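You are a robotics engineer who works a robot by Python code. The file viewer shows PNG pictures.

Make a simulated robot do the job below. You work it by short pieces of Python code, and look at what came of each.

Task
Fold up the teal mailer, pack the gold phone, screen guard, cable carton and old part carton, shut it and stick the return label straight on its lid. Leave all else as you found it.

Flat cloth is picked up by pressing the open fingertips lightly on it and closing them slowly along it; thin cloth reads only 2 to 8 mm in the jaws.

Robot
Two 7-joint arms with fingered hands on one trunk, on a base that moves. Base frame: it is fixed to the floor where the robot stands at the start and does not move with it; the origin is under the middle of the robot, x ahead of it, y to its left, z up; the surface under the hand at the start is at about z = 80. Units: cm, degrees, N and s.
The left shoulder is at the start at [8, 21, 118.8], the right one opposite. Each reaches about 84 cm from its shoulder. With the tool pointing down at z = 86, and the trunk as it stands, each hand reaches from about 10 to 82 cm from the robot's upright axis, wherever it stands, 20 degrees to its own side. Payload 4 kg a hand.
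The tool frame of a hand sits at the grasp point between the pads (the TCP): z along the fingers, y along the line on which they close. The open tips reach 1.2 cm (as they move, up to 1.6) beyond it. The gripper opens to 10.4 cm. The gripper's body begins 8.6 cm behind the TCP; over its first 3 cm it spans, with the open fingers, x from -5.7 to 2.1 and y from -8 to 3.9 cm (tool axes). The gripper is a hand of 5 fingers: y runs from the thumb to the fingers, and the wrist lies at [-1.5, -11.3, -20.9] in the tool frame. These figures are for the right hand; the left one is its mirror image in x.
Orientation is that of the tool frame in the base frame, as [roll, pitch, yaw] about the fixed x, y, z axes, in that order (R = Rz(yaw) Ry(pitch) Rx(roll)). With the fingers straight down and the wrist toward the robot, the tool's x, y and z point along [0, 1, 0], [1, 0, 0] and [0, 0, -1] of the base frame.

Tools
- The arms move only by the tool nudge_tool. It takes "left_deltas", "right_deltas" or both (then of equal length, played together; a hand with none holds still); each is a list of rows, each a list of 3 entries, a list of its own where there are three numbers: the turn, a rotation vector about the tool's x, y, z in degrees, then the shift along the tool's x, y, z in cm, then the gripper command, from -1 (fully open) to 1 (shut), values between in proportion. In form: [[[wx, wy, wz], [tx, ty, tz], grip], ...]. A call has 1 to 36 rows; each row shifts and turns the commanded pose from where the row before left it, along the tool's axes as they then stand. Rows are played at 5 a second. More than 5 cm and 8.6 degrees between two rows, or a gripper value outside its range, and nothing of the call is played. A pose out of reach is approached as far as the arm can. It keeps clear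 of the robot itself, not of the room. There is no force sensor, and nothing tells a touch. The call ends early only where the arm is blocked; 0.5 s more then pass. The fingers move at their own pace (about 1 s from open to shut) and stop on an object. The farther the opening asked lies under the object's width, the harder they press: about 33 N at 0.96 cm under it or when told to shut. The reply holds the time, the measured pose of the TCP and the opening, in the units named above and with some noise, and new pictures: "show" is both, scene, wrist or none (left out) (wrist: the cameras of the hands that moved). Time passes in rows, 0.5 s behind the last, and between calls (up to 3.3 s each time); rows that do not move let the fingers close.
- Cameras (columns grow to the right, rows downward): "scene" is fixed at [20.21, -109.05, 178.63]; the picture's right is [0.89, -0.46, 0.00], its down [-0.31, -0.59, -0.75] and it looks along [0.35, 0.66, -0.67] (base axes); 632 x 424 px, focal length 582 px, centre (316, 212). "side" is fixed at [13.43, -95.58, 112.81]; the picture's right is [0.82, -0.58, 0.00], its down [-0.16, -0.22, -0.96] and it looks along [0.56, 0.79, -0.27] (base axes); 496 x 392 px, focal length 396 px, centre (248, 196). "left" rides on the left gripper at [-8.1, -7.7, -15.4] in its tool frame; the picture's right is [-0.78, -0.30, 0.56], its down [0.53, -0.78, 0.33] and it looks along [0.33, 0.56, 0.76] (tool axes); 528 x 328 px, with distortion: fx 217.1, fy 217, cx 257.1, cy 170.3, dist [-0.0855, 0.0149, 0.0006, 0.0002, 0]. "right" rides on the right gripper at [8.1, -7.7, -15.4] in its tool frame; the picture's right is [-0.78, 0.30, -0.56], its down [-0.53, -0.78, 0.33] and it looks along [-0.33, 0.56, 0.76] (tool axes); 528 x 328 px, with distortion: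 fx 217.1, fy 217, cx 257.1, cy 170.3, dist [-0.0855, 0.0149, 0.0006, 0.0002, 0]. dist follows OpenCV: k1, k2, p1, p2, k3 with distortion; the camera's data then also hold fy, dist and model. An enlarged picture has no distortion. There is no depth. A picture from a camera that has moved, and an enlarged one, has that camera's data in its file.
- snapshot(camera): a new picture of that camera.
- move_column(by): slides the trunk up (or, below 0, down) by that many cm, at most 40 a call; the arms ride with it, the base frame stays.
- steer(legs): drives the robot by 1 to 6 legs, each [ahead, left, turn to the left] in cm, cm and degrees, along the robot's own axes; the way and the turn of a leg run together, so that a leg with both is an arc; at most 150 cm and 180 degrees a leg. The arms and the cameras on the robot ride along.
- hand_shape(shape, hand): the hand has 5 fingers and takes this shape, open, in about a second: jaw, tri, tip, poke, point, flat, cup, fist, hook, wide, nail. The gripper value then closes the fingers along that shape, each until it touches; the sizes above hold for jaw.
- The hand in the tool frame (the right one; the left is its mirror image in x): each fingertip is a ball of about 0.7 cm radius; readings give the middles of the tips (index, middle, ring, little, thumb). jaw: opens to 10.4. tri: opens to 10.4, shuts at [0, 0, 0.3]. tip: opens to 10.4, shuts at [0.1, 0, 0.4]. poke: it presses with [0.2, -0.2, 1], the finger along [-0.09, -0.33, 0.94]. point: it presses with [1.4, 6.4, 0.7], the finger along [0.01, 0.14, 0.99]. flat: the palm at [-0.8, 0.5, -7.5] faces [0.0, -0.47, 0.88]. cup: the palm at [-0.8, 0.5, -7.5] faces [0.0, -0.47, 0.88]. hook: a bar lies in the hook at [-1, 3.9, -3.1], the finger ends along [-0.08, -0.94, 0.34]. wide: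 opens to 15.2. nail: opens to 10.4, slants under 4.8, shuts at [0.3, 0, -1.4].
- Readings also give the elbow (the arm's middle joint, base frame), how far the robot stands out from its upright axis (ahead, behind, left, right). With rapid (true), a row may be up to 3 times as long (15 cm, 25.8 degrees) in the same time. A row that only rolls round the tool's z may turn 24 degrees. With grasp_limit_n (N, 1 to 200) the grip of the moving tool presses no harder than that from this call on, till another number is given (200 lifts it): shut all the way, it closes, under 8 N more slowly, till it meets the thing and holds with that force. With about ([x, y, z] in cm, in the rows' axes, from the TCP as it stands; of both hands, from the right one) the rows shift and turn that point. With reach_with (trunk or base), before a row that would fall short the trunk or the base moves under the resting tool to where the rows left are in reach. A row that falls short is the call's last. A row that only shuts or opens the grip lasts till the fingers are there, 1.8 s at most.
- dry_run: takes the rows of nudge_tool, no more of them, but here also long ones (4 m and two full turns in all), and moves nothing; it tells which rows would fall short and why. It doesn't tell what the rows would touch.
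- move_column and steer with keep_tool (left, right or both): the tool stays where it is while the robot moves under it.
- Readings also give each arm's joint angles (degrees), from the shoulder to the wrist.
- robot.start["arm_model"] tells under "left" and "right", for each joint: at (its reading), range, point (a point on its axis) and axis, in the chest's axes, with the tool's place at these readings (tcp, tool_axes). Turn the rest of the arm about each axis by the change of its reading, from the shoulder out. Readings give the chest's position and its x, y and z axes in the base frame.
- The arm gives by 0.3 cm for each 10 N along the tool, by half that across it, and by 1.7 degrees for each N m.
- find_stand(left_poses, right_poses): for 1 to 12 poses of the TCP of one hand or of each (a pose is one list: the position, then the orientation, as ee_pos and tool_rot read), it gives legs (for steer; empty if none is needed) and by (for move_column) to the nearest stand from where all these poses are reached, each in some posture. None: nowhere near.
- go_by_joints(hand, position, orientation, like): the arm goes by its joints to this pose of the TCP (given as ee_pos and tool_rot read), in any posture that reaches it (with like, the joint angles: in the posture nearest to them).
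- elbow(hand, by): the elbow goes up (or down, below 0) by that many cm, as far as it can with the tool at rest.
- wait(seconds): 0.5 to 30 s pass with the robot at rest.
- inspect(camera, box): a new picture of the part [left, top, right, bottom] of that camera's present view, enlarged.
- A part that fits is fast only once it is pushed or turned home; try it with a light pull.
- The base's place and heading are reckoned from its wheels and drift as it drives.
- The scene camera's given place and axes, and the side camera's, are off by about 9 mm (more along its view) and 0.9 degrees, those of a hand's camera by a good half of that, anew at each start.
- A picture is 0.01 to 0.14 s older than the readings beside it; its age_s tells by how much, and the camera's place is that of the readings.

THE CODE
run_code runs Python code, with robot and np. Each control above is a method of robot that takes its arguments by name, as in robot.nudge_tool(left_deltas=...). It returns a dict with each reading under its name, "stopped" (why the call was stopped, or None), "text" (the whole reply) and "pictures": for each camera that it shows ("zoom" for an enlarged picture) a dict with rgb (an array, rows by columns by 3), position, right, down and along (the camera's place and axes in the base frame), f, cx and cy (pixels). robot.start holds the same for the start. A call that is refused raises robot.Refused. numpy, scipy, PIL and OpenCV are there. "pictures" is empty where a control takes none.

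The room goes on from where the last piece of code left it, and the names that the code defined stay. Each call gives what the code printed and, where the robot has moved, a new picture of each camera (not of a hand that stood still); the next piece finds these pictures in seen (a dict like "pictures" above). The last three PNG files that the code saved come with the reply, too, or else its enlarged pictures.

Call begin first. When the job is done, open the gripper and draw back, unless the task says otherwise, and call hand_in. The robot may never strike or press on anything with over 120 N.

Request:
begin()

```text
The code runs in /workdir/runs/start0.
clock: 0.0
left_ee_pos: [59.3, 15.25, 106.05]
left_tool_rot: [-180.0, 0.2, 90.0]
left_opening: 10.37
left_shape: jaw
left_fingertips: [[-0.62, 5.77, 0.35], [1.15, 5.83, 0.35], [2.8, 5.97, 0.06], [4.32, 5.69, -1.93], [-0.06, -5.95, 0.21]]
left_joint angles: [-5.9, 57.9, -2.6, 89.8, -3.1, -110.3, 5.9]
left_elbow: [32.18, 18.5, 100.94]
right_ee_pos: [48.1, -30.7, 100.56]
right_tool_rot: [-180.0, 0.2, 90.0]
right_opening: 10.37
right_shape: jaw
right_fingertips: [[0.58, 5.86, 0.29], [-1.08, 5.95, 0.38], [-2.84, 5.95, -0.05], [-4.25, 5.66, -1.88], [-0.04, -5.91, 0.2]]
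right_joint angles: [17.5, 39.2, 8.0, 112.4, 11.5, -116.3, -16.7]
right_elbow: [24.71, -26.07, 94.04]
trunk travel left (down, up): [-56.3, 27.7]
robot x, y, heading: [0.02, -0.22, -0.2]
stands out: [66.8, 27.0, 29.2, 37.0]
chest position: [1.36, 0.98, 118.95]
chest axes: [[0.9999, -0.0001, -0.0119], [0.0, 1.0, -0.0086], [0.0119, 0.0086, 0.9999]]
at 0 s; pictures: scene, right, left, side
```

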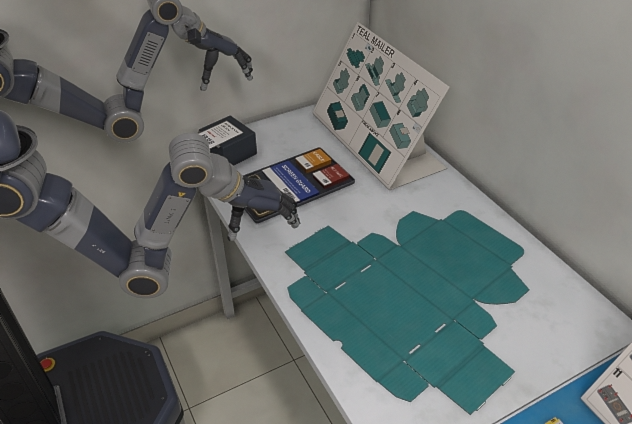

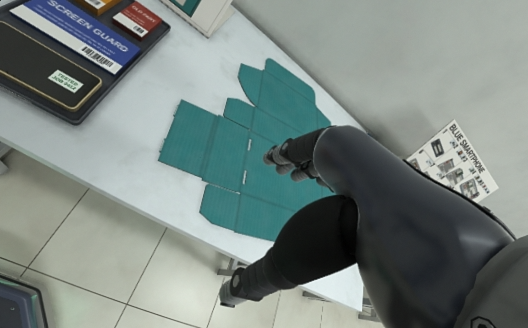

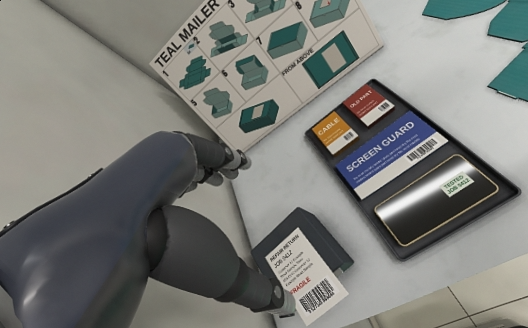

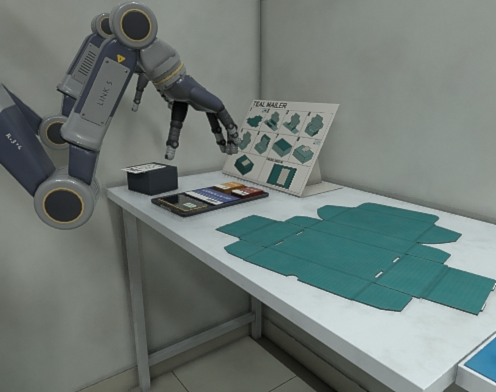

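```python
import numpy as np, cv2
from PIL import Image
print(robot.start.keys())
print(robot.start["arm_model"])
r=robot.inspect(camera="scene", box=[305,15,465,195]); print(r["text"])
Image.fromarray(r["pictures"]["zoom"]["rgb"]).save("a.png")
r=robot.inspect(camera="left", box=[145,0,390,155]); print(r["text"])
Image.fromarray(r["pictures"]["zoom"]["rgb"]).save("b.png")
r=robot.inspect(camera="side", box=[215,90,345,200]); print(r["text"])
Image.fromarray(r["pictures"]["zoom"]["rgb"]).save("c.png")
print({k:(v if k!='rgb' else v.shape) for k,v in r["pictures"]["zoom"].items()})
```

```text
dict_keys(['stopped', 'text', 'clock', 'left_ee_pos', 'left_tool_rot', 'left_opening', 'left_shape', 'left_fingertips', 'left_joint angles', 'left_elbow', 'right_ee_pos', 'right_tool_rot', 'right_opening', 'right_shape', 'right_fingertips', 'right_joint angles', 'right_elbow', 'trunk travel left (down, up)', 'robot x, y, heading', 'stands out', 'chest position', 'chest axes', 'pictures', 'arm_model'])
{'left': {'at': [-5.88, 57.88, -2.61, 89.79, -3.13, -110.29, 5.86], 'range': [[-107.0, 107.0], [-66.0, 124.0], [-147.0, 147.0], [2.0, 147.0], [-164.0, 164.0], [-115.0, 115.0], [-172.0, 172.0]], 'point': [[6.5, 19.92, 7.15], [6.58, 19.98, 0.15], [14.22, 19.24, -4.55], [31.02, 17.73, -17.23], [34.28, 16.87, -8.02], [44.83, 14.68, 9.31], [49.17, 14.76, 3.82]], 'axis': [[-0.0119, -0.0086, 0.9999], [-0.1023, -0.9947, -0.0097], [-0.8488, 0.0822, 0.5224], [-0.1258, -0.9909, -0.0486], [-0.5167, 0.1073, -0.8494], [-0.0794, -0.9938, -0.0772], [-0.6204, -0.0114, 0.7842]], 'slides': [False, False, False, False, False, False, False], 'tcp': [56.66, 13.47, -11.36], 'tool_axes': [[-0.0007, 0.9999, 0.014], [0.9997, 0.0003, 0.0235], [0.0234, 0.014, -0.9996]]}, 'right': {'at': [17.48, 39.2, 7.96, 112.43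, 11.51, -116.34, -16.75], 'range': [[-107.0, 107.0], [-66.0, 124.0], [-147.0, 147.0], [2.0, 147.0], [-164.0, 164.0], [-115.0, 115.0], [-172.0, 172.0]], 'point': [[6.5, -22.08, 6.79], [6.59, -22.02, -0.21], [12.1, -23.66, -7.14], [23.58, -26.78, -24.55], [25.75, -28.75, -15.2], [33.86, -34.27, 2.69], [38.2, -34.19, -2.8]], 'axis': [[0.0119, 0.0086, -0.9999], [-0.3003, -0.9538, -0.0118], [0.6121, -0.1832, -0.7693], [-0.3988, -0.9116, -0.1001], [0.3977, -0.2703, 0.8768], [-0.2259, -0.9551, -0.1919], [0.6205, 0.0109, -0.7842]], 'slides': [False, False, False, False, False, False, False], 'tcp': [45.7, -32.48, -17.94], 'tool_axes': [[-0.0001, 0.9999, 0.0138], [0.9997, -0.0002, 0.0236], [0.0236, 0.0138, -0.9996]]}}
2.36 times; it has an f, cx and cy of its own
1.93 times; it has an f, cx and cy of its own
3.56 times; it has an f, cx and cy of its own
{'position': array([ 13.43, -95.58, 112.81]), 'right': array([ 0.8165, -0.5774,  0.    ]), 'down': array([-0.1554, -0.2198, -0.9631]), 'along': array([ 0.5561,  0.7863, -0.2692]), 'f': 1411.5, 'cx': 134.0, 'cy': 377.7, 'age_s': 0.096, 'rgb': (392, 496, 3)}
at 0 s; pictures: a.png, b.png, c.png
```

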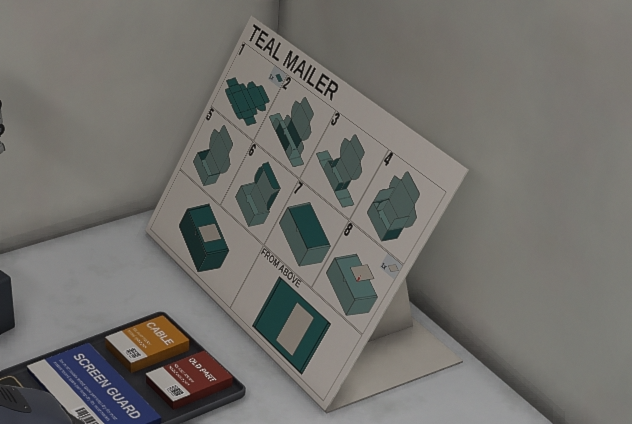

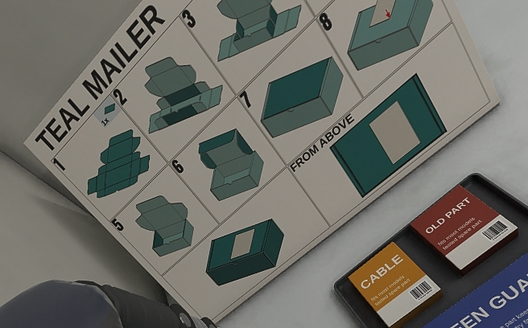

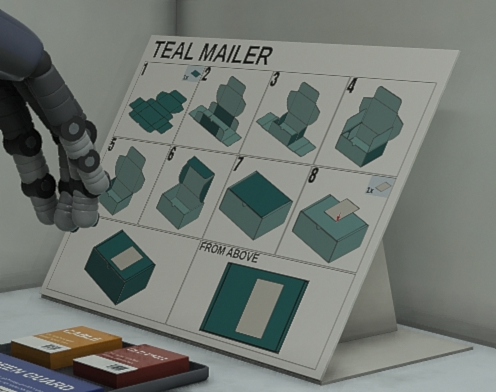

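```python
def zoom(cam, box, fn=None, scale=1):
    r=robot.inspect(camera=cam, box=box)
    p=r["pictures"]["zoom"]
    if fn:
        im=Image.fromarray(p["rgb"])
        if scale!=1: im=im.resize((int(im.width*scale),int(im.height*scale)),Image.LANCZOS)
        im.save(fn)
    return p
zoom("side",[255,105,330,145],"a.png",2)
zoom("side",[232,120,325,175],"b.png",2)
pz=zoom("scene",[275,195,545,424],"c.png",2)
```

```text
at 0 s; pictures: a.png, b.png, c.png
```

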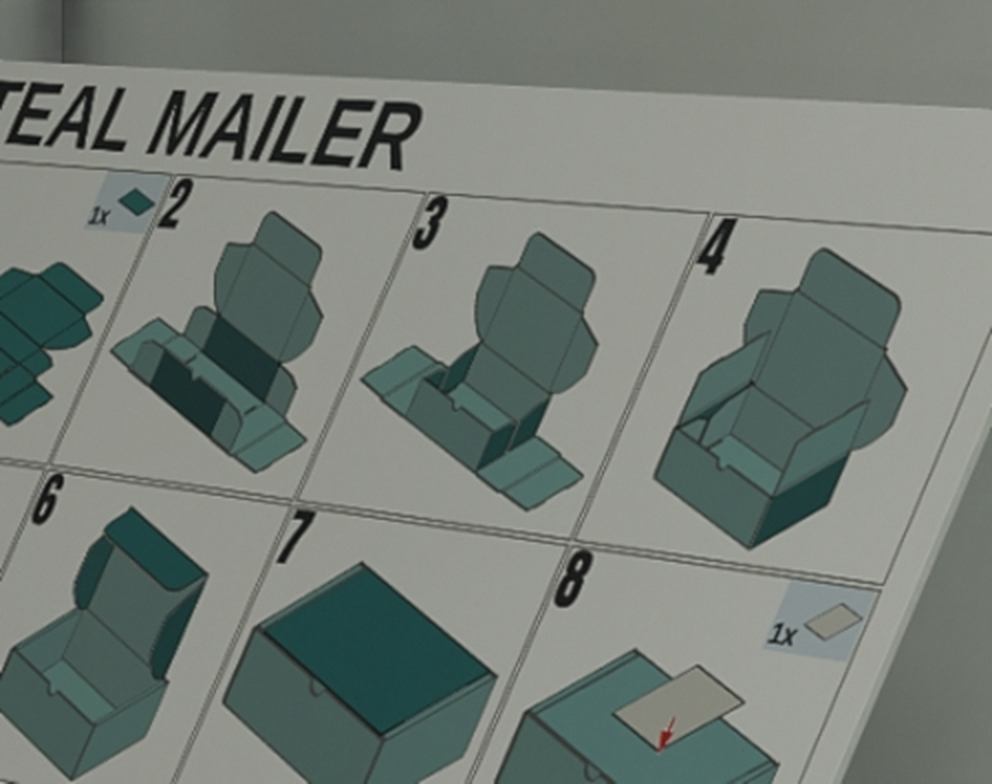

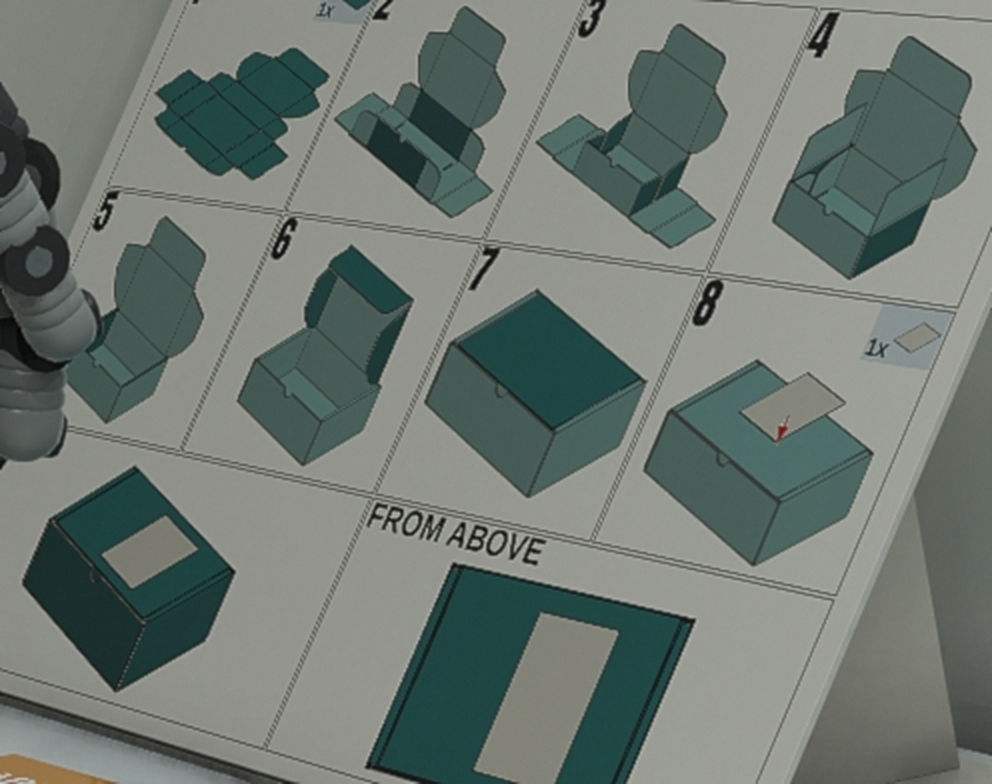

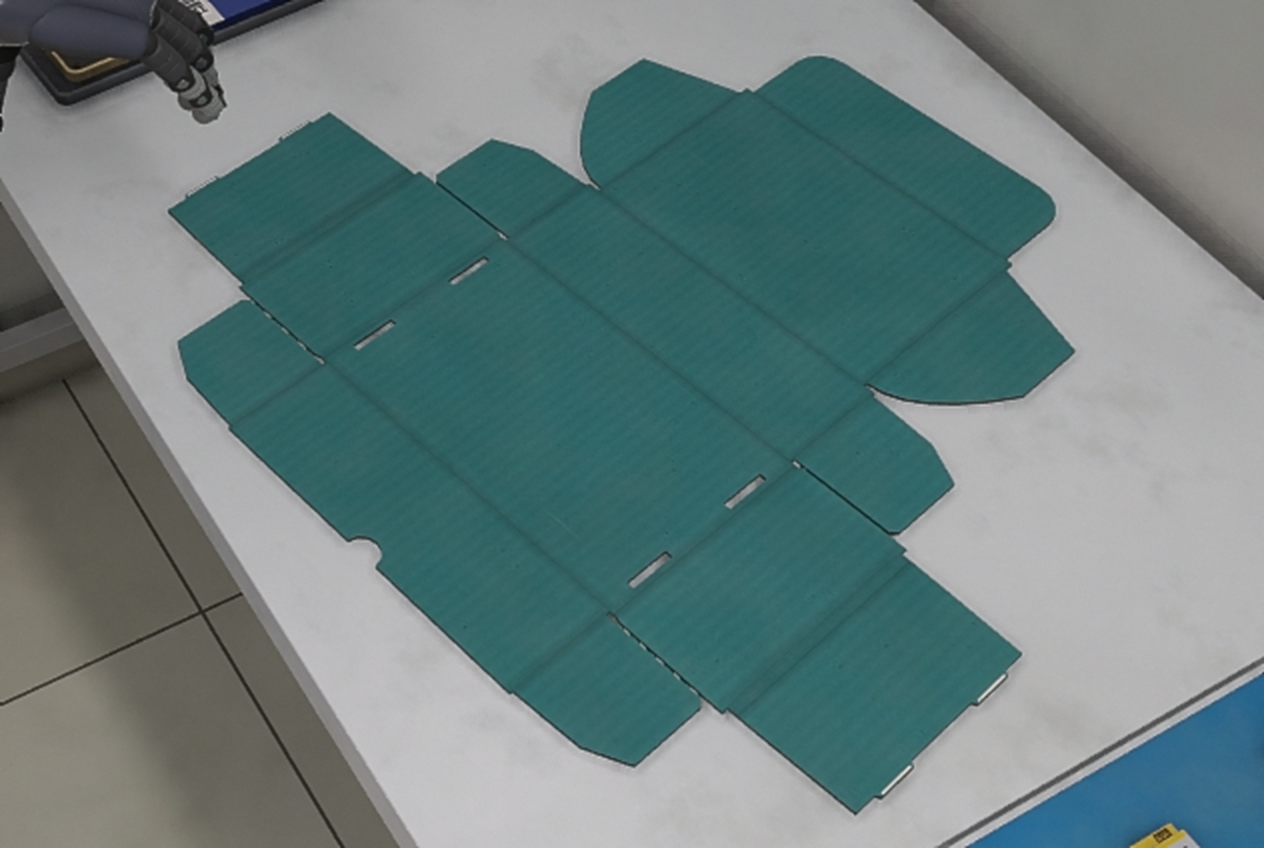

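```python
def proj(p,X):
    X=np.asarray(X,float); d=X-np.array(p['position'])
    x=d@np.array(p['right']); y=d@np.array(p['down']); z=d@np.array(p['along'])
    x=x/z;y=y/z
    if p.get('dist') is not None:
        k1,k2,p1,p2,k3=p['dist']; r2=x*x+y*y
        s=1+k1*r2+k2*r2**2+k3*r2**3
        x,y=x*s+2*p1*x*y+p2*(r2+2*x*x), y*s+p1*(r2+2*y*y)+2*p2*x*y
    fy=p.get('fy',p['f'])
    return np.stack([p['f']*x+p['cx'],fy*y+p['cy']],-1)
def ray(p,u,v):
    fy=p.get('fy',p['f'])
    if p.get('dist') is not None:
        K=np.array([[p['f'],0,p['cx']],[0,fy,p['cy']],[0,0,1.]])
        x,y=cv2.undistortPoints(np.array([[[u,v]]],float),K,np.array(p['dist'],float))[0,0]
    else:
        x=(u-p['cx'])/p['f']; y=(v-p['cy'])/fy
    d=x*np.array(p['right'])+y*np.array(p['down'])+np.array(p['along'])
    return np.array(p['position']),d/np.linalg.norm(d)
def bp(p,u,v,z=80):
    o,d=ray(p,u,v); return o+d*(z-o[2])/d[2]
def tri(obs):
    A=np.zeros((3,3));b=np.zeros(3)
    for p,u,v in obs:
        o,d=ray(p,u,v);M=np.eye(3)-np.outer(d,d);A+=M;b+=M@o
    X=np.linalg.solve(A,b)
    return X,[np.linalg.norm(np.cross(X-ray(p,u,v)[0],ray(p,u,v)[1])).round(2) for p,u,v in obs]
def topview(p,xr,yr,z=80,s=12,grid=5,fn=None):
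    # image: up = +x, left=+y
    xs=np.arange(xr[1],xr[0],-1/s); ys=np.arange(yr[1],yr[0],-1/s)
    Y,X=np.meshgrid(ys,xs)
    uv=proj(p,np.stack([X,Y,np.full_like(X,z)],-1)).astype(np.float32)
    im=cv2.remap(np.ascontiguousarray(p['rgb']),uv[...,0],uv[...,1],cv2.INTER_CUBIC)
    if grid:
        ov=im.copy()
        for x in np.arange(np.ceil(xr[0]/grid)*grid,xr[1],grid):
            r=int(round((xr[1]-x)*s)); cv2.line(ov,(0,r),(im.shape[1],r),(255,255,0),1); cv2.putText(im,"%g"%x,(2,r-2),0,0.4,(255,0,0),1);cv2.putText(ov,"%g"%x,(2,r-2),0,0.4,(255,0,0),1)
        for y in np.arange(np.ceil(yr[0]/grid)*grid,yr[1],grid):
            c=int(round((yr[1]-y)*s)); cv2.line(ov,(c,0),(c,im.shape[0]),(255,255,0),1); cv2.putText(im,"%g"%y,(c+2,12),0,0.4,(255,0,0),1);cv2.putText(ov,"%g"%y,(c+2,12),0,0.4,(255,0,0),1)
        im=cv2.addWeighted(im,0.75,ov,0.25,0)
    if fn: Image.fromarray(im).save(fn)
    return im
P0=robot.start['pictures']
topview(P0['scene'],(40,115),(-75,35),fn='a.png',s=11)
topview(pz,(45,110),(-75,-5),fn='b.png',s=16)
topview(P0['right'],(40,115),(-75,35),fn='c.png',s=11)
print({k:(v if k!='rgb' else v.shape) for k,v in P0['right'].items()})
```

```text
{'position': array([ 40.46, -22.65, 115.99]), 'right': array([ 0.295 , -0.7752,  0.5586]), 'down': array([-0.7784, -0.534 , -0.33  ]), 'along': array([ 0.5541, -0.3374, -0.761 ]), 'f': 217.1, 'cx': 257.1, 'cy': 170.3, 'fy': 217.0, 'dist': array([-0.0855,  0.0149,  0.0006,  0.0002,  0.    ]), 'model': 'radial', 'age_s': 0.045, 'rgb': (328, 528, 3)}
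at 0 s; pictures: a.png, b.png, c.png
```

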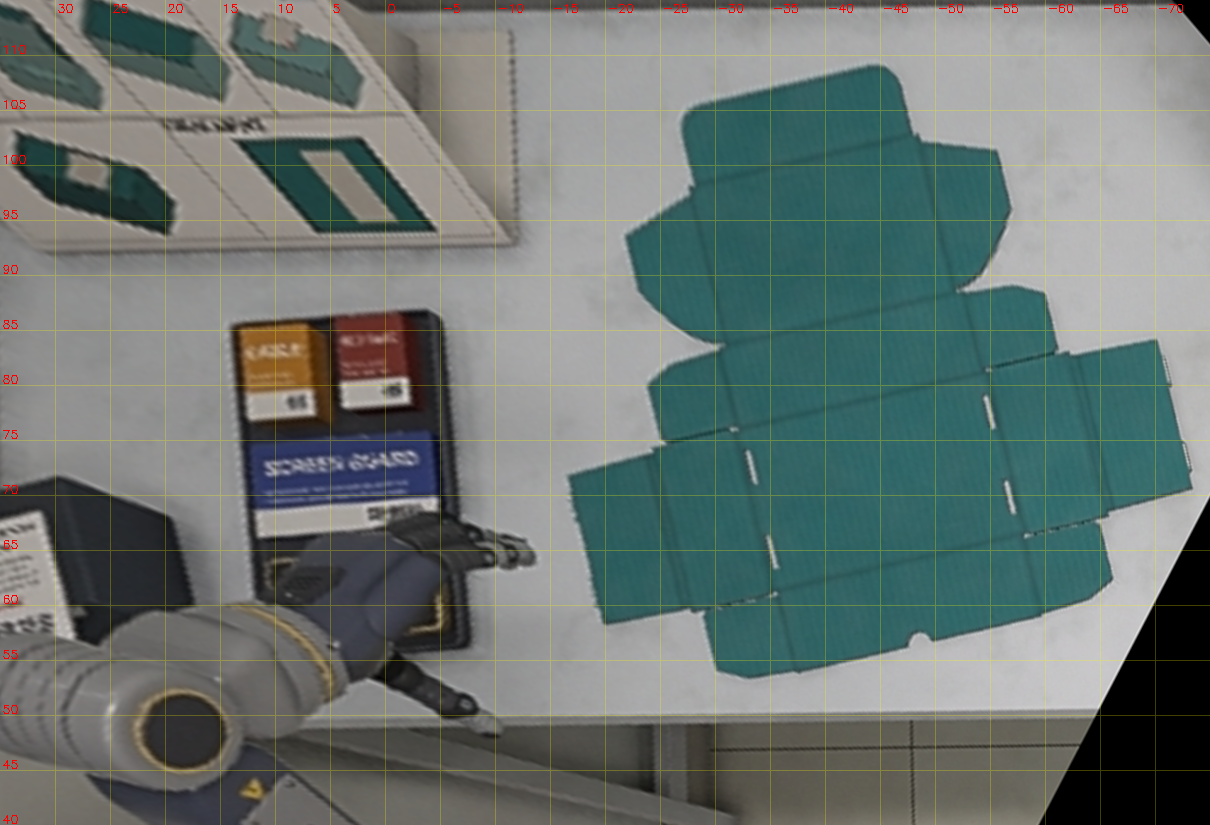

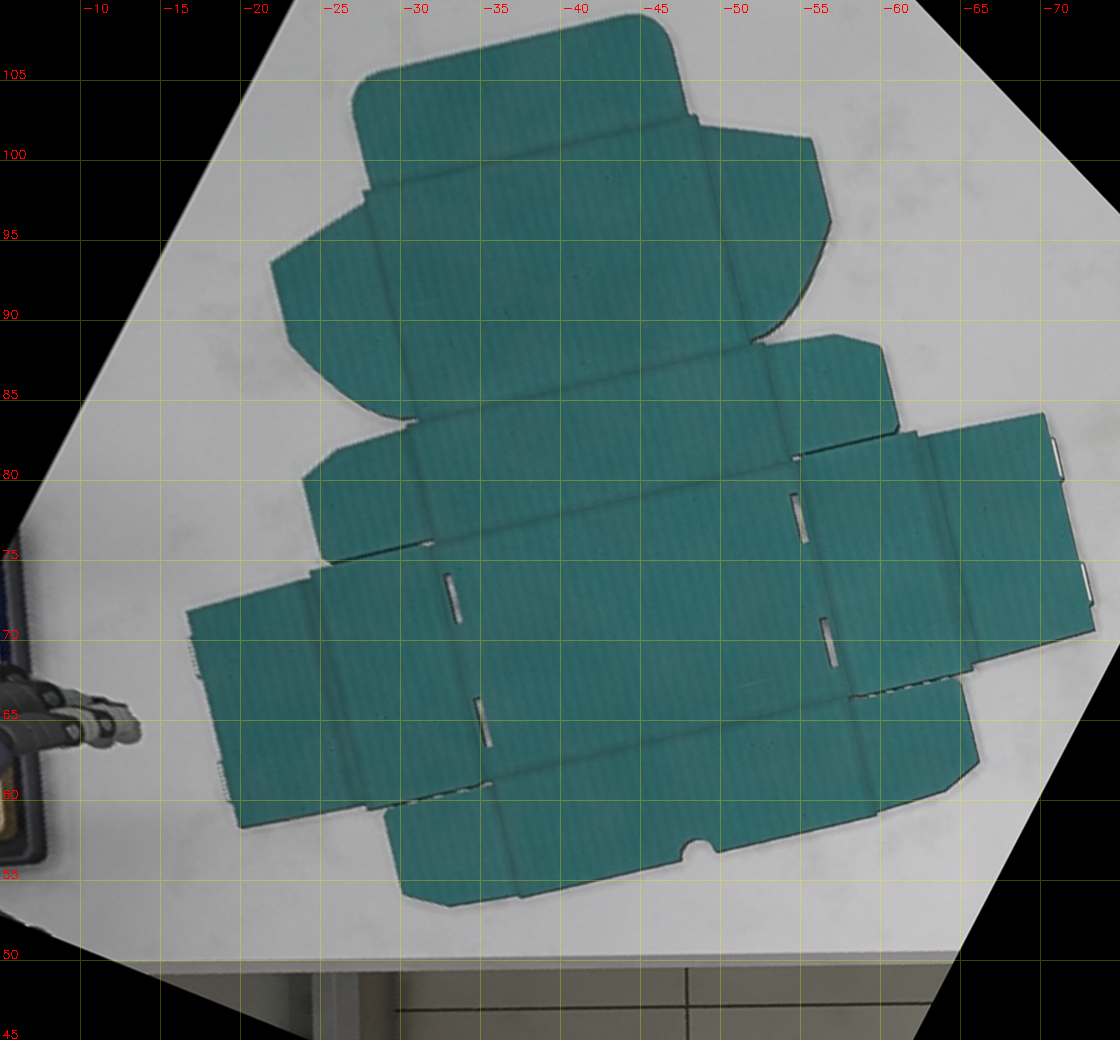

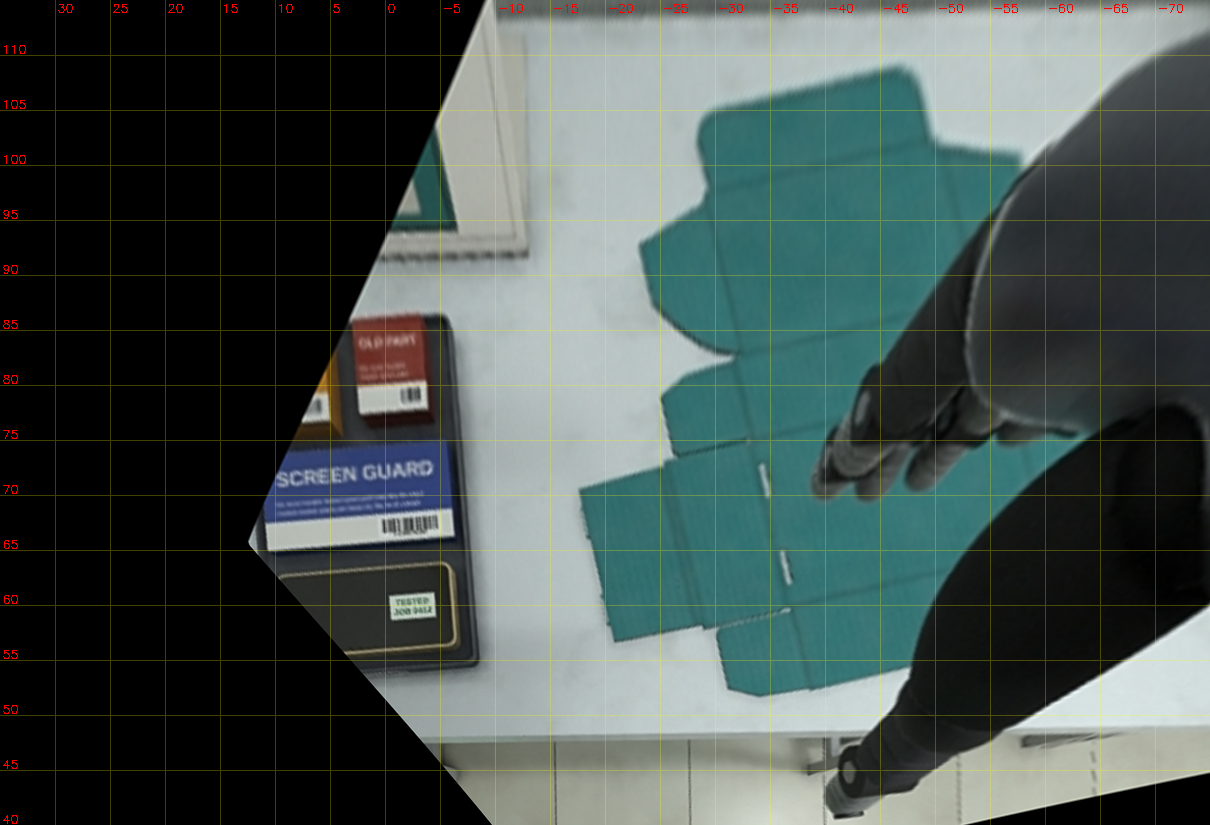

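```python
import time
zoom("side",[210,195,360,300],"a.png",2)
zoom("side",[346,200,496,325],"b.png",2)
zoom("side",[110,150,280,230],"c.png",2)
```

```text
at 0 s; pictures: a.png, b.png, c.png
```

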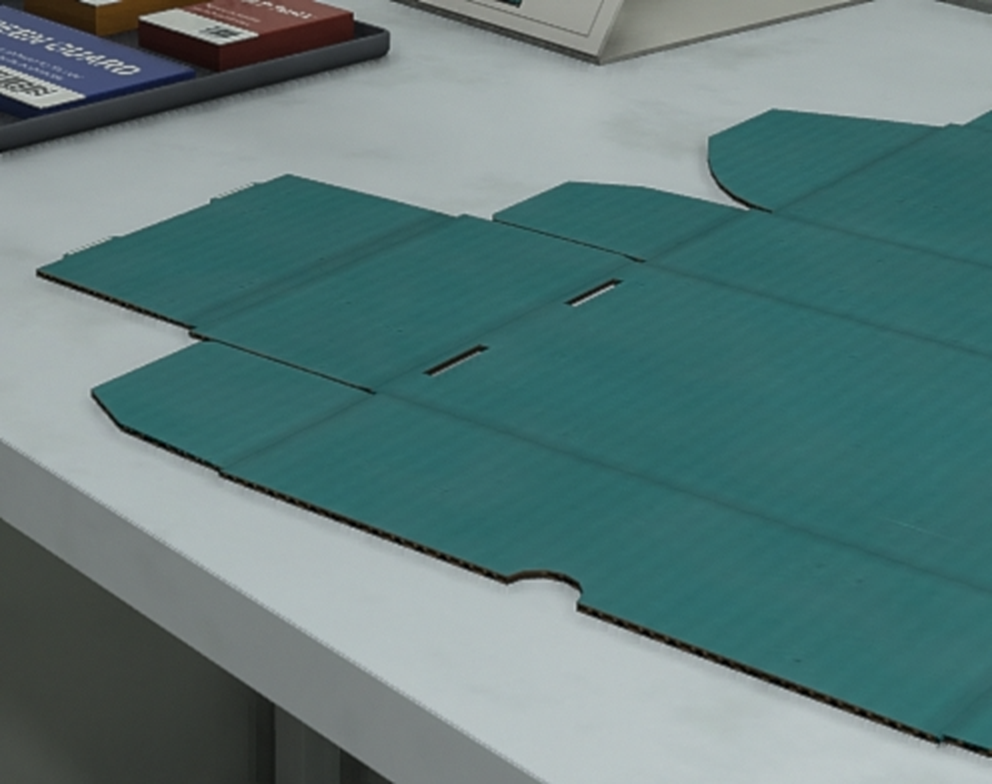

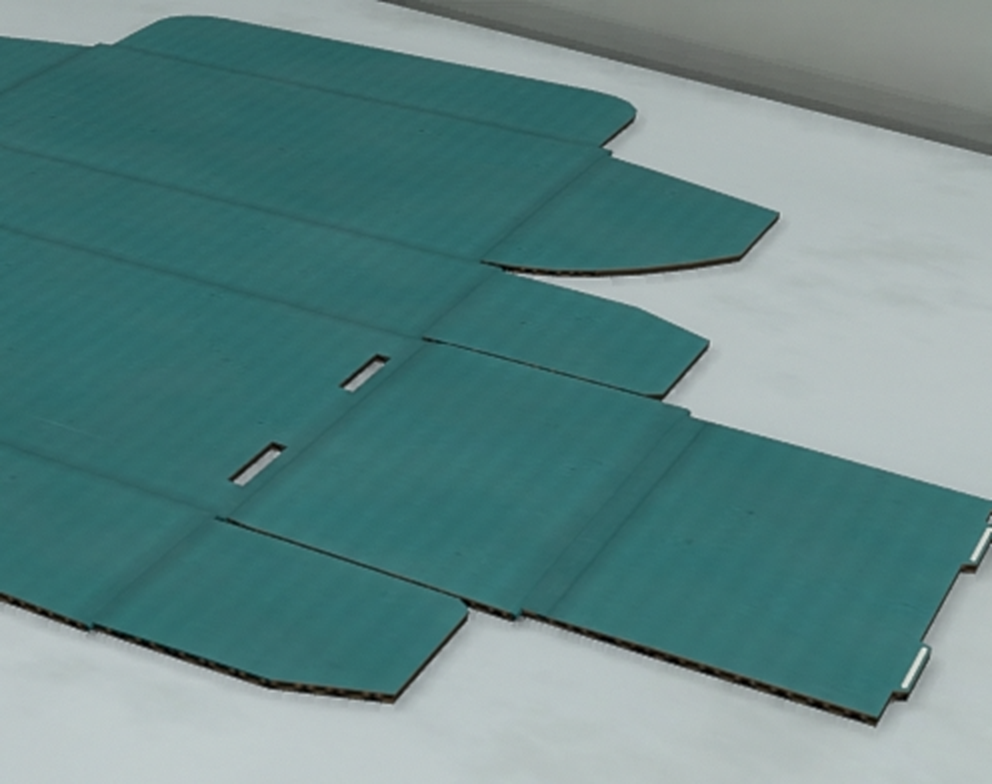

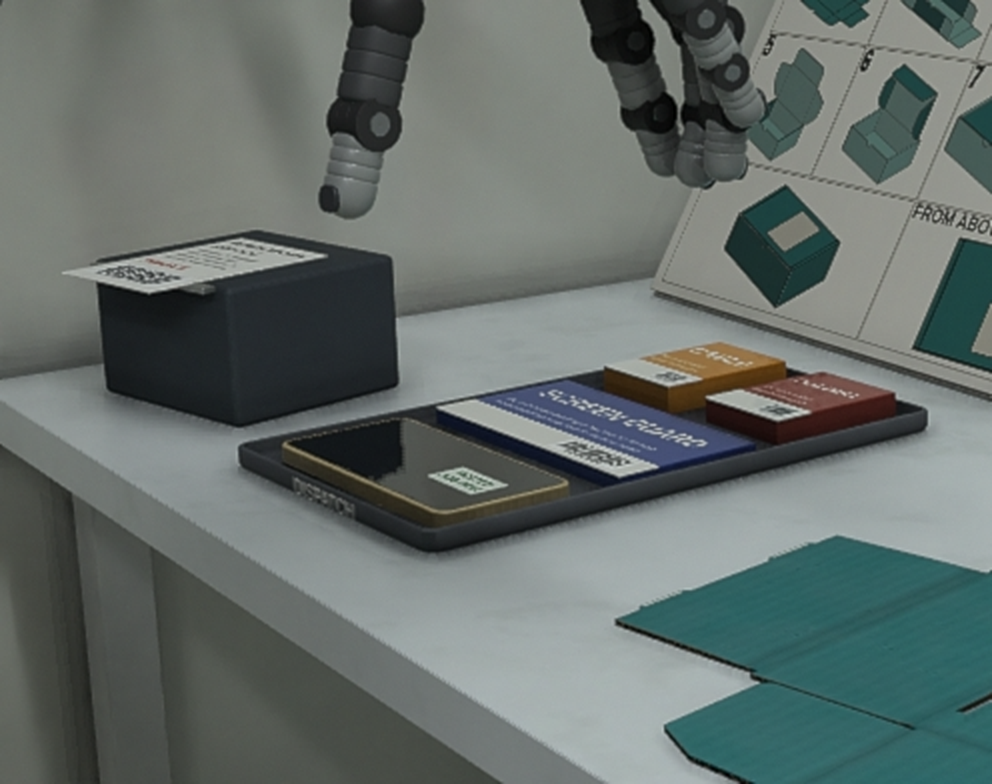

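```python
from scipy.spatial.transform import Rotation as Rot, Slerp
from scipy.optimize import least_squares
np.set_printoptions(precision=2,suppress=True,linewidth=160)
AM=robot.start['arm_model']
S=dict(robot.start)
def Rof(e): return Rot.from_euler('xyz',e,degrees=True).as_matrix()
def Eof(R): return Rot.from_matrix(R).as_euler('xyz',degrees=True)
def rx(a): return Rot.from_euler('x',a,degrees=True).as_matrix()
def ry(a): return Rot.from_euler('y',a,degrees=True).as_matrix()
def rz(a): return Rot.from_euler('z',a,degrees=True).as_matrix()
RD=Rof([180,0,90])
def upd(r):
    for k,v in r.items():
        if k!='pictures': S[k]=v
    return r
def pose(h): return np.array(S[h+'_ee_pos'],float),Rof(S[h+'_tool_rot'])
for i in range(4):
    r=upd(robot.wait(seconds=0.5)); print(r['left_ee_pos'],r['left_tool_rot'],r['right_ee_pos'],r['right_tool_rot'],r['chest position'],r['chest axes'][2],r['robot x, y, heading'])
print(r['text'])
r=robot.dry_run(right_deltas=[[[0,0,0],[0,0,-10],-1],[[0,0,0],[0,40,0],-1]])
print(r)
zoom("right",[0,150,400,328],"a.png",2)
```

```text
[59.27, 15.24, 106.06] [-179.9, 0.3, 90.0] [48.06, -30.69, 100.54] [-179.9, 0.3, 90.0] [1.36, 0.97, 118.95] [0.0119, 0.0085, 0.9999] [0.02, -0.22, -0.2]
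[59.27, 15.25, 106.06] [-179.9, 0.3, 90.0] [48.06, -30.69, 100.54] [-179.9, 0.3, 90.0] [1.35, 0.98, 118.95] [0.0119, 0.0086, 0.9999] [0.02, -0.22, -0.2]
[59.27, 15.25, 106.06] [-179.9, 0.3, 90.0] [48.06, -30.69, 100.54] [-179.9, 0.3, 90.0] [1.35, 0.98, 118.95] [0.0119, 0.0086, 0.9999] [0.02, -0.22, -0.2]
[59.27, 15.25, 106.06] [-179.9, 0.3, 90.0] [48.06, -30.69, 100.54] [-179.9, 0.3, 90.0] [1.35, 0.98, 118.95] [0.0119, 0.0086, 0.9999] [0.02, -0.22, -0.2]
clock: 2.0
left_ee_pos: [59.27, 15.25, 106.06]
left_tool_rot: [-179.9, 0.3, 90.0]
left_opening: 10.37
left_shape: jaw
left_fingertips: [[-0.62, 5.77, 0.35], [1.15, 5.83, 0.35], [2.8, 5.97, 0.06], [4.32, 5.69, -1.93], [-0.06, -5.95, 0.21]]
left_joint angles: [-5.9, 57.9, -2.5, 89.8, -3.1, -110.4, 5.9]
left_elbow: [32.18, 18.5, 100.94]
right_ee_pos: [48.06, -30.69, 100.54]
right_tool_rot: [-179.9, 0.3, 90.0]
right_opening: 10.37
right_shape: jaw
right_fingertips: [[0.58, 5.86, 0.29], [-1.08, 5.95, 0.38], [-2.84, 5.95, -0.05], [-4.25, 5.66, -1.88], [-0.04, -5.91, 0.2]]
right_joint angles: [17.5, 39.1, 7.9, 112.5, 11.4, -116.4, -16.8]
right_elbow: [24.81, -26.3, 94.2]
trunk travel left (down, up): [-56.3, 27.7]
robot x, y, heading: [0.02, -0.22, -0.2]
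stands out: [66.8, 27.0, 29.2, 37.0]
chest position: [1.35, 0.98, 118.95]
chest axes: [[0.9999, -0.0001, -0.0119], [0.0, 1.0, -0.0086], [0.0119, 0.0086, 0.9999]]
{'stopped': None, 'text': 'right hand would fall short: row 2 (row 2: joint 4 at its end (1 is at the shoulder); short by 11.0 cm and 0.0 degrees; no clear posture reaches the last pose from here; it does with the base 20.0 cm ahead and 0.0 to the left; with reach_with the robot looks for a place from which the rows are in reach)\nright fingertips at the last pose, as now bent (base frame): [[93.7, -30.2, 110.2], [93.8, -31.9, 110.1], [93.8, -33.6, 110.5], [93.6, -35.1, 112.4], [82.0, -30.8, 110.2]]', 'right hand would fall short': 'row 2 (row 2: joint 4 at its end (1 is at the shoulder); short by 11.0 cm and 0.0 degrees; no clear posture reaches the last pose from here; it does with the base 20.0 cm ahead and 0.0 to the left; with reach_with the robot looks for a place from which the rows are in reach)', 'right fingertips at the last pose, as now bent (base frame)': [[93.7, -30.2, 110.2], [93.8, -31.9, 110.1], [93.8, -33.6, 110.5], [93.6, -35.1, 112.4], [82.0, -30.8, 110.2]], 'pictures': {}}
at 2 s; pictures: scene, side, a.png
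```

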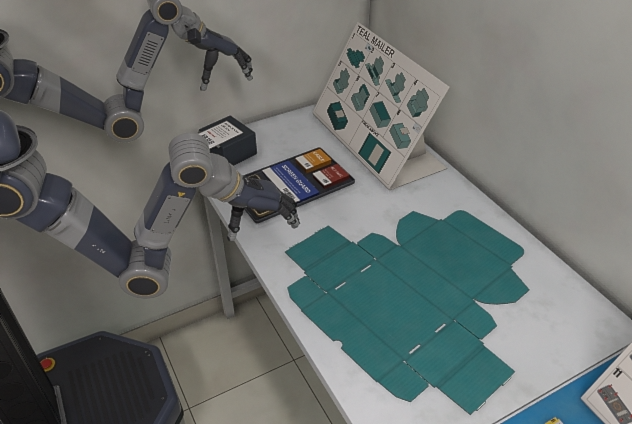

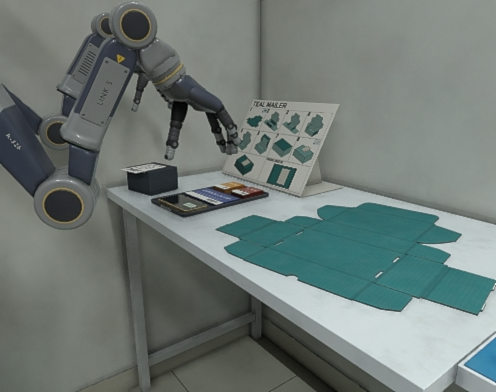

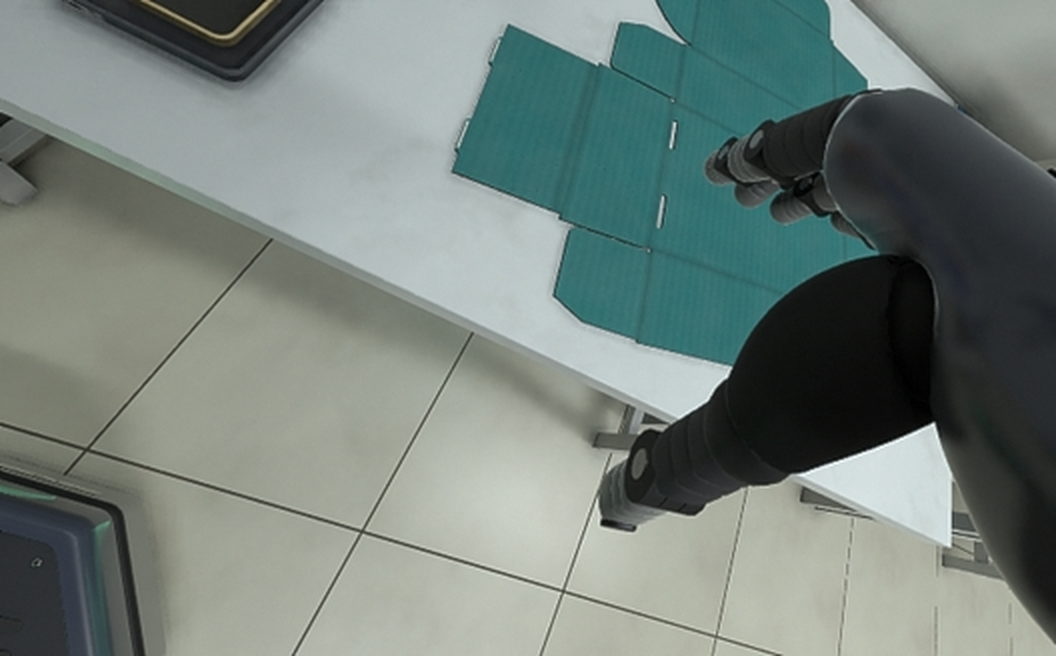

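```python
def chest():
    return np.array(S['chest position'],float), np.array(S['chest axes'],float).T
def fk_c(h,q):
    m=AM[h]; R=np.eye(3); t=np.zeros(3); pts=[]
    for i in range(7):
        a=np.array(m['axis'][i]); a=a/np.linalg.norm(a); p=np.array(m['point'][i])
        pts.append(R@p+t)
        Ri=Rot.from_rotvec(a*np.radians(q[i]-m['at'][i])).as_matrix()
        t=t+R@(p-Ri@p); R=R@Ri
    return R@np.array(m['tcp'])+t, R@Rot.from_matrix(np.array(m['tool_axes']).T).as_matrix(), np.array(pts)
def fk(h,q):
    c,C=chest(); p,R,pts=fk_c(h,q); return c+C@p, C@R, c+pts@C.T
CMD={}; G={'left':-1,'right':-1}
def sync(h=None):
    for k in ([h] if h else ['left','right']): CMD[k]=pose(k)
sync()
LOG=[]
def st():
    for h in ['left','right']:
        p,R=pose(h); d=p-CMD[h][0]; a=np.degrees(Rot.from_matrix(R@CMD[h][1].T).as_rotvec())
        print(h,S[h+'_shape'],p,np.array(S[h+'_tool_rot']),'op',S[h+'_opening'],'err',d,a.round(1),'q',np.round(S[h+'_joint angles']).astype(int),'elb',np.round(S[h+'_elbow']).astype(int))
def rows_for(start,wps,g0,step,astep,n_list=None):
    # wps: list of (p,R,g); returns absolute poses
    out=[];p0,R0=start
    for i,(p,R,g) in enumerate(wps):
        p=np.array(p,float)
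        ang=np.degrees(Rot.from_matrix(R0.T@R).magnitude())
        n=max(1,int(np.ceil(max(np.linalg.norm(p-p0)/step,ang/astep)-1e-6))) if n_list is None else n_list[i]
        rv=Rot.from_matrix(R0.T@R).as_rotvec()
        for k in range(1,n+1):
            out.append((p0+(p-p0)*k/n,R0@Rot.from_rotvec(rv*k/n).as_matrix(),g0+(g-g0)*k/n))
        p0,R0,g0=p,R,g
    return out
def to_rows(start,ab):
    p0,R0=start;rows=[]
    for p,R,g in ab:
        rows.append([np.degrees(Rot.from_matrix(R0.T@R).as_rotvec()).tolist(),(R0.T@(p-p0)).tolist(),float(np.clip(g,-1,1))]);p0,R0=p,R
    return rows
def norm_wps(h,w):
    if w is None: return None
    if isinstance(w,tuple): w=[w]
    out=[];pp,RR=CMD[h];gg=G[h]
    for x in w:
        p=pp if x[0] is None else np.array(x[0],float)
        R=RR if len(x)<2 or x[1] is None else x[1]
        g=gg if len(x)<3 or x[2] is None else x[2]
        out.append((p,R,g));pp,RR,gg=p,R,g
    return out
def plan(L=None,R=None,step=3,astep=7):
    W={h:norm_wps(h,w) for h,w in (('left',L),('right',R)) if w is not None}
    nl=None
    if len(W)==2:
        assert len(W['left'])==len(W['right'])
        nl=[]
        for i in range(len(W['left'])):
            ns=[]
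            for h in W:
                s=CMD[h] if i==0 else W[h][i-1][:2]
                ns.append(len(rows_for(s,[W[h][i]],0,step,astep)))
            nl.append(max(ns))
    return {h:rows_for(CMD[h],W[h],G[h],step,astep,nl) for h in W}
def mv(L=None,R=None,step=3,astep=7,quiet=False,**kw):
    ab=plan(L,R,step,astep); n=len(next(iter(ab.values())))
    for i in range(0,n,36):
        a={h+'_deltas':to_rows(CMD[h],ab[h][i:i+36]) for h in ab}
        r=upd(robot.nudge_tool(show='none',**a,**kw))
        for h in ab:
            e=ab[h][i:i+36][-1]; CMD[h]=(e[0],e[1]); G[h]=e[2]
        LOG.append(dict(S))
        extra=[k for k in r if k not in robot.start]
        if r['stopped'] or extra:
            print('STOPPED',r['stopped'],{k:r[k] for k in extra})
            if r['stopped']:
                st()
                for h in ab: sync(h)
                raise RuntimeError('stopped')
    if not quiet: st()
    return r
r=upd(robot.move_column(by=14)); print(r['text']); sync()
for h in ['left','right']:
    p,R,pts=fk(h,S[h+'_joint angles']); print(p,Eof(R),pose(h)[0],pts[3])
```

```text
clock: 4.3
left_ee_pos: [59.41, 15.37, 120.09]
left_tool_rot: [-179.9, 0.3, 90.0]
left_opening: 10.37
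left_shape: jaw
left_fingertips: [[-0.62, 5.77, 0.35], [1.15, 5.83, 0.35], [2.8, 5.97, 0.06], [4.32, 5.69, -1.93], [-0.06, -5.95, 0.21]]
left_joint angles: [-6.1, 57.9, -2.4, 90.0, -3.2, -110.5, 5.9]
left_elbow: [32.11, 18.46, 115.09]
right_ee_pos: [48.16, -30.52, 114.46]
right_tool_rot: [-179.9, 0.3, 90.0]
right_opening: 10.37
right_shape: jaw
right_fingertips: [[0.58, 5.86, 0.29], [-1.08, 5.95, 0.38], [-2.84, 5.95, -0.05], [-4.25, 5.66, -1.88], [-0.04, -5.91, 0.2]]
right_joint angles: [17.6, 39.2, 7.9, 112.7, 11.5, -116.7, -16.8]
right_elbow: [24.92, -25.99, 107.95]
trunk travel left (down, up): [-70.3, 13.7]
robot x, y, heading: [0.02, -0.22, -0.2]
stands out: [66.9, 27.0, 29.3, 36.9]
chest position: [1.47, 1.16, 132.77]
chest axes: [[0.9999, -0.0001, -0.0122], [0.0, 1.0, -0.0086], [0.0122, 0.0086, 0.9999]]
[ 57.88  14.43 120.68] [179.35  -0.13  90.02] [ 59.41  15.37 120.09] [ 32.27  18.64 115.02]
[ 46.77 -31.5  114.59] [179.46  -0.2   90.  ] [ 48.16 -30.52 114.46] [ 24.74 -25.87 108.16]
at 4 s; pictures: scene, right, left, side
```

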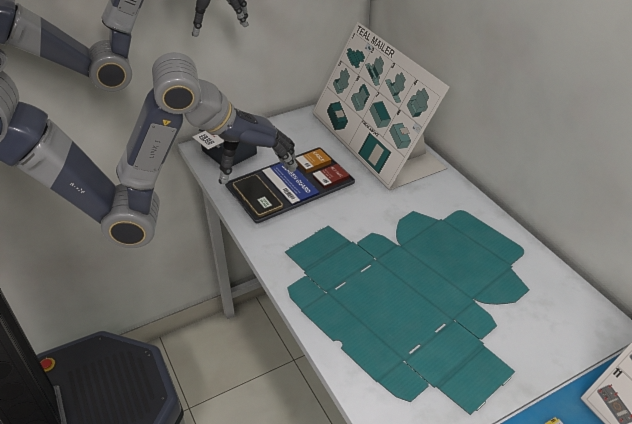

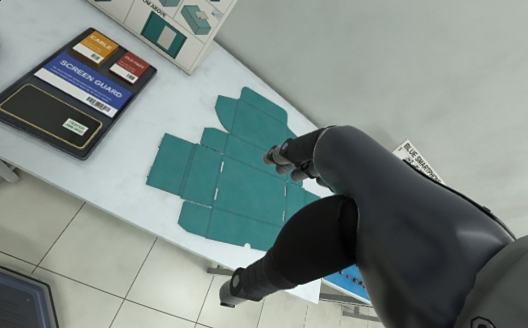

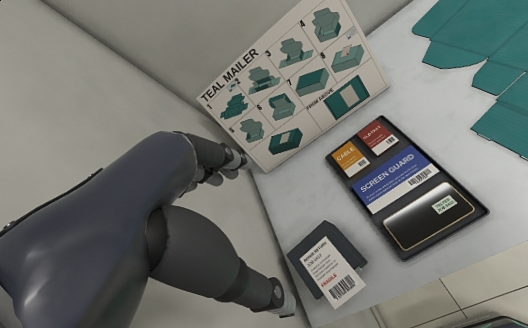

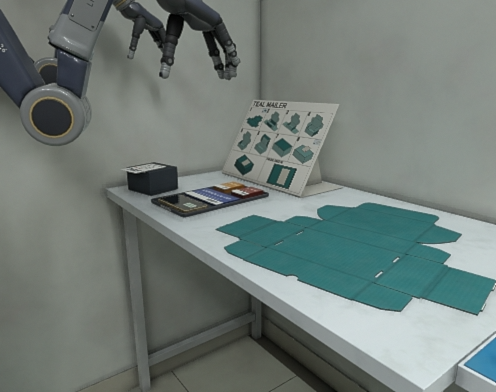

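```python
c0=np.array(robot.start['chest position']);C0=np.array(robot.start['chest axes']).T
def fk(h,q):
    c,C=chest(); p,R,pts=fk_c(h,q); off=c0-np.array([0,0,np.linalg.norm(c0)])
    return c+C@(C0@p+off), C@C0@R, c+(pts@C0.T+off)@C.T
for h in ['left','right']:
    p,R,pts=fk(h,S[h+'_joint angles']); print(p,Eof(R),pose(h)[0],pts[3])
REF={}
REF['scene']=seen['scene'];REF['side']=seen['side'];REF['left']=seen['left'];REF['right']=seen['right']
REF['tray_scene']=zoom('scene',[190,110,365,228])
REF['blank_scene']=zoom('scene',[275,195,545,424])
REF['tray_left']=zoom('left',[280,100,500,320])
REF['tray_right']=zoom('right',[0,10,170,170])
print('legs',bp(P0['right'],300,220,0),bp(P0['right'],400,250,0),bp(P0['scene'],228,316,0))
print('table right edge',bp(P0['scene'],495,423),bp(P0['scene'],631,342))
r=upd(robot.steer(legs=[[17,-44,0]])); print(r['text']); sync()
```

```text
[ 59.09  15.3  119.86] [-179.97    0.36   90.02] [ 59.41  15.37 120.09] [ 33.42  19.46 114.47]
[ 47.91 -30.68 114.3 ] [-179.86    0.29   89.99] [ 48.16 -30.52 114.46] [ 25.8  -25.1  108.09]
legs [ 109.69 -120.9     0.  ] [ 146.24 -271.61    0.  ] [55.25 31.11  0.  ]
table right edge [ 73.59 -76.78  80.  ] [109.87 -75.84  80.  ]
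clock: 7.7
left_ee_pos: [75.84, -28.98, 119.93]
left_tool_rot: [-180.0, 0.0, 90.3]
left_opening: 10.37
left_shape: jaw
left_fingertips: [[-0.62, 5.77, 0.35], [1.15, 5.83, 0.35], [2.8, 5.97, 0.06], [4.32, 5.69, -1.93], [-0.06, -5.95, 0.21]]
left_joint angles: [-5.0, 58.1, -1.7, 87.6, -2.4, -108.8, 4.9]
left_elbow: [49.12, -25.19, 115.08]
right_ee_pos: [64.97, -75.2, 114.28]
right_tool_rot: [-179.8, 0.1, 90.3]
right_opening: 10.37
right_shape: jaw
right_fingertips: [[0.58, 5.86, 0.29], [-1.08, 5.95, 0.38], [-2.84, 5.95, -0.05], [-4.25, 5.66, -1.88], [-0.04, -5.91, 0.2]]
right_joint angles: [16.2, 39.8, 6.7, 111.1, 10.1, -115.7, -15.5]
right_elbow: [41.9, -69.91, 108.22]
trunk travel left (down, up): [-70.1, 13.9]
robot x, y, heading: [16.6, -44.09, 0.0]
stands out: [66.8, 27.0, 27.8, 37.3]
chest position: [17.14, -44.38, 132.6]
chest axes: [[1.0, 0.0053, -0.0028], [-0.0053, 1.0, 0.0014], [0.0029, -0.0013, 1.0]]
at 8 s; pictures: scene, right, left, side, 021_zoom.png, 022_zoom.png, 023_zoom.png
```

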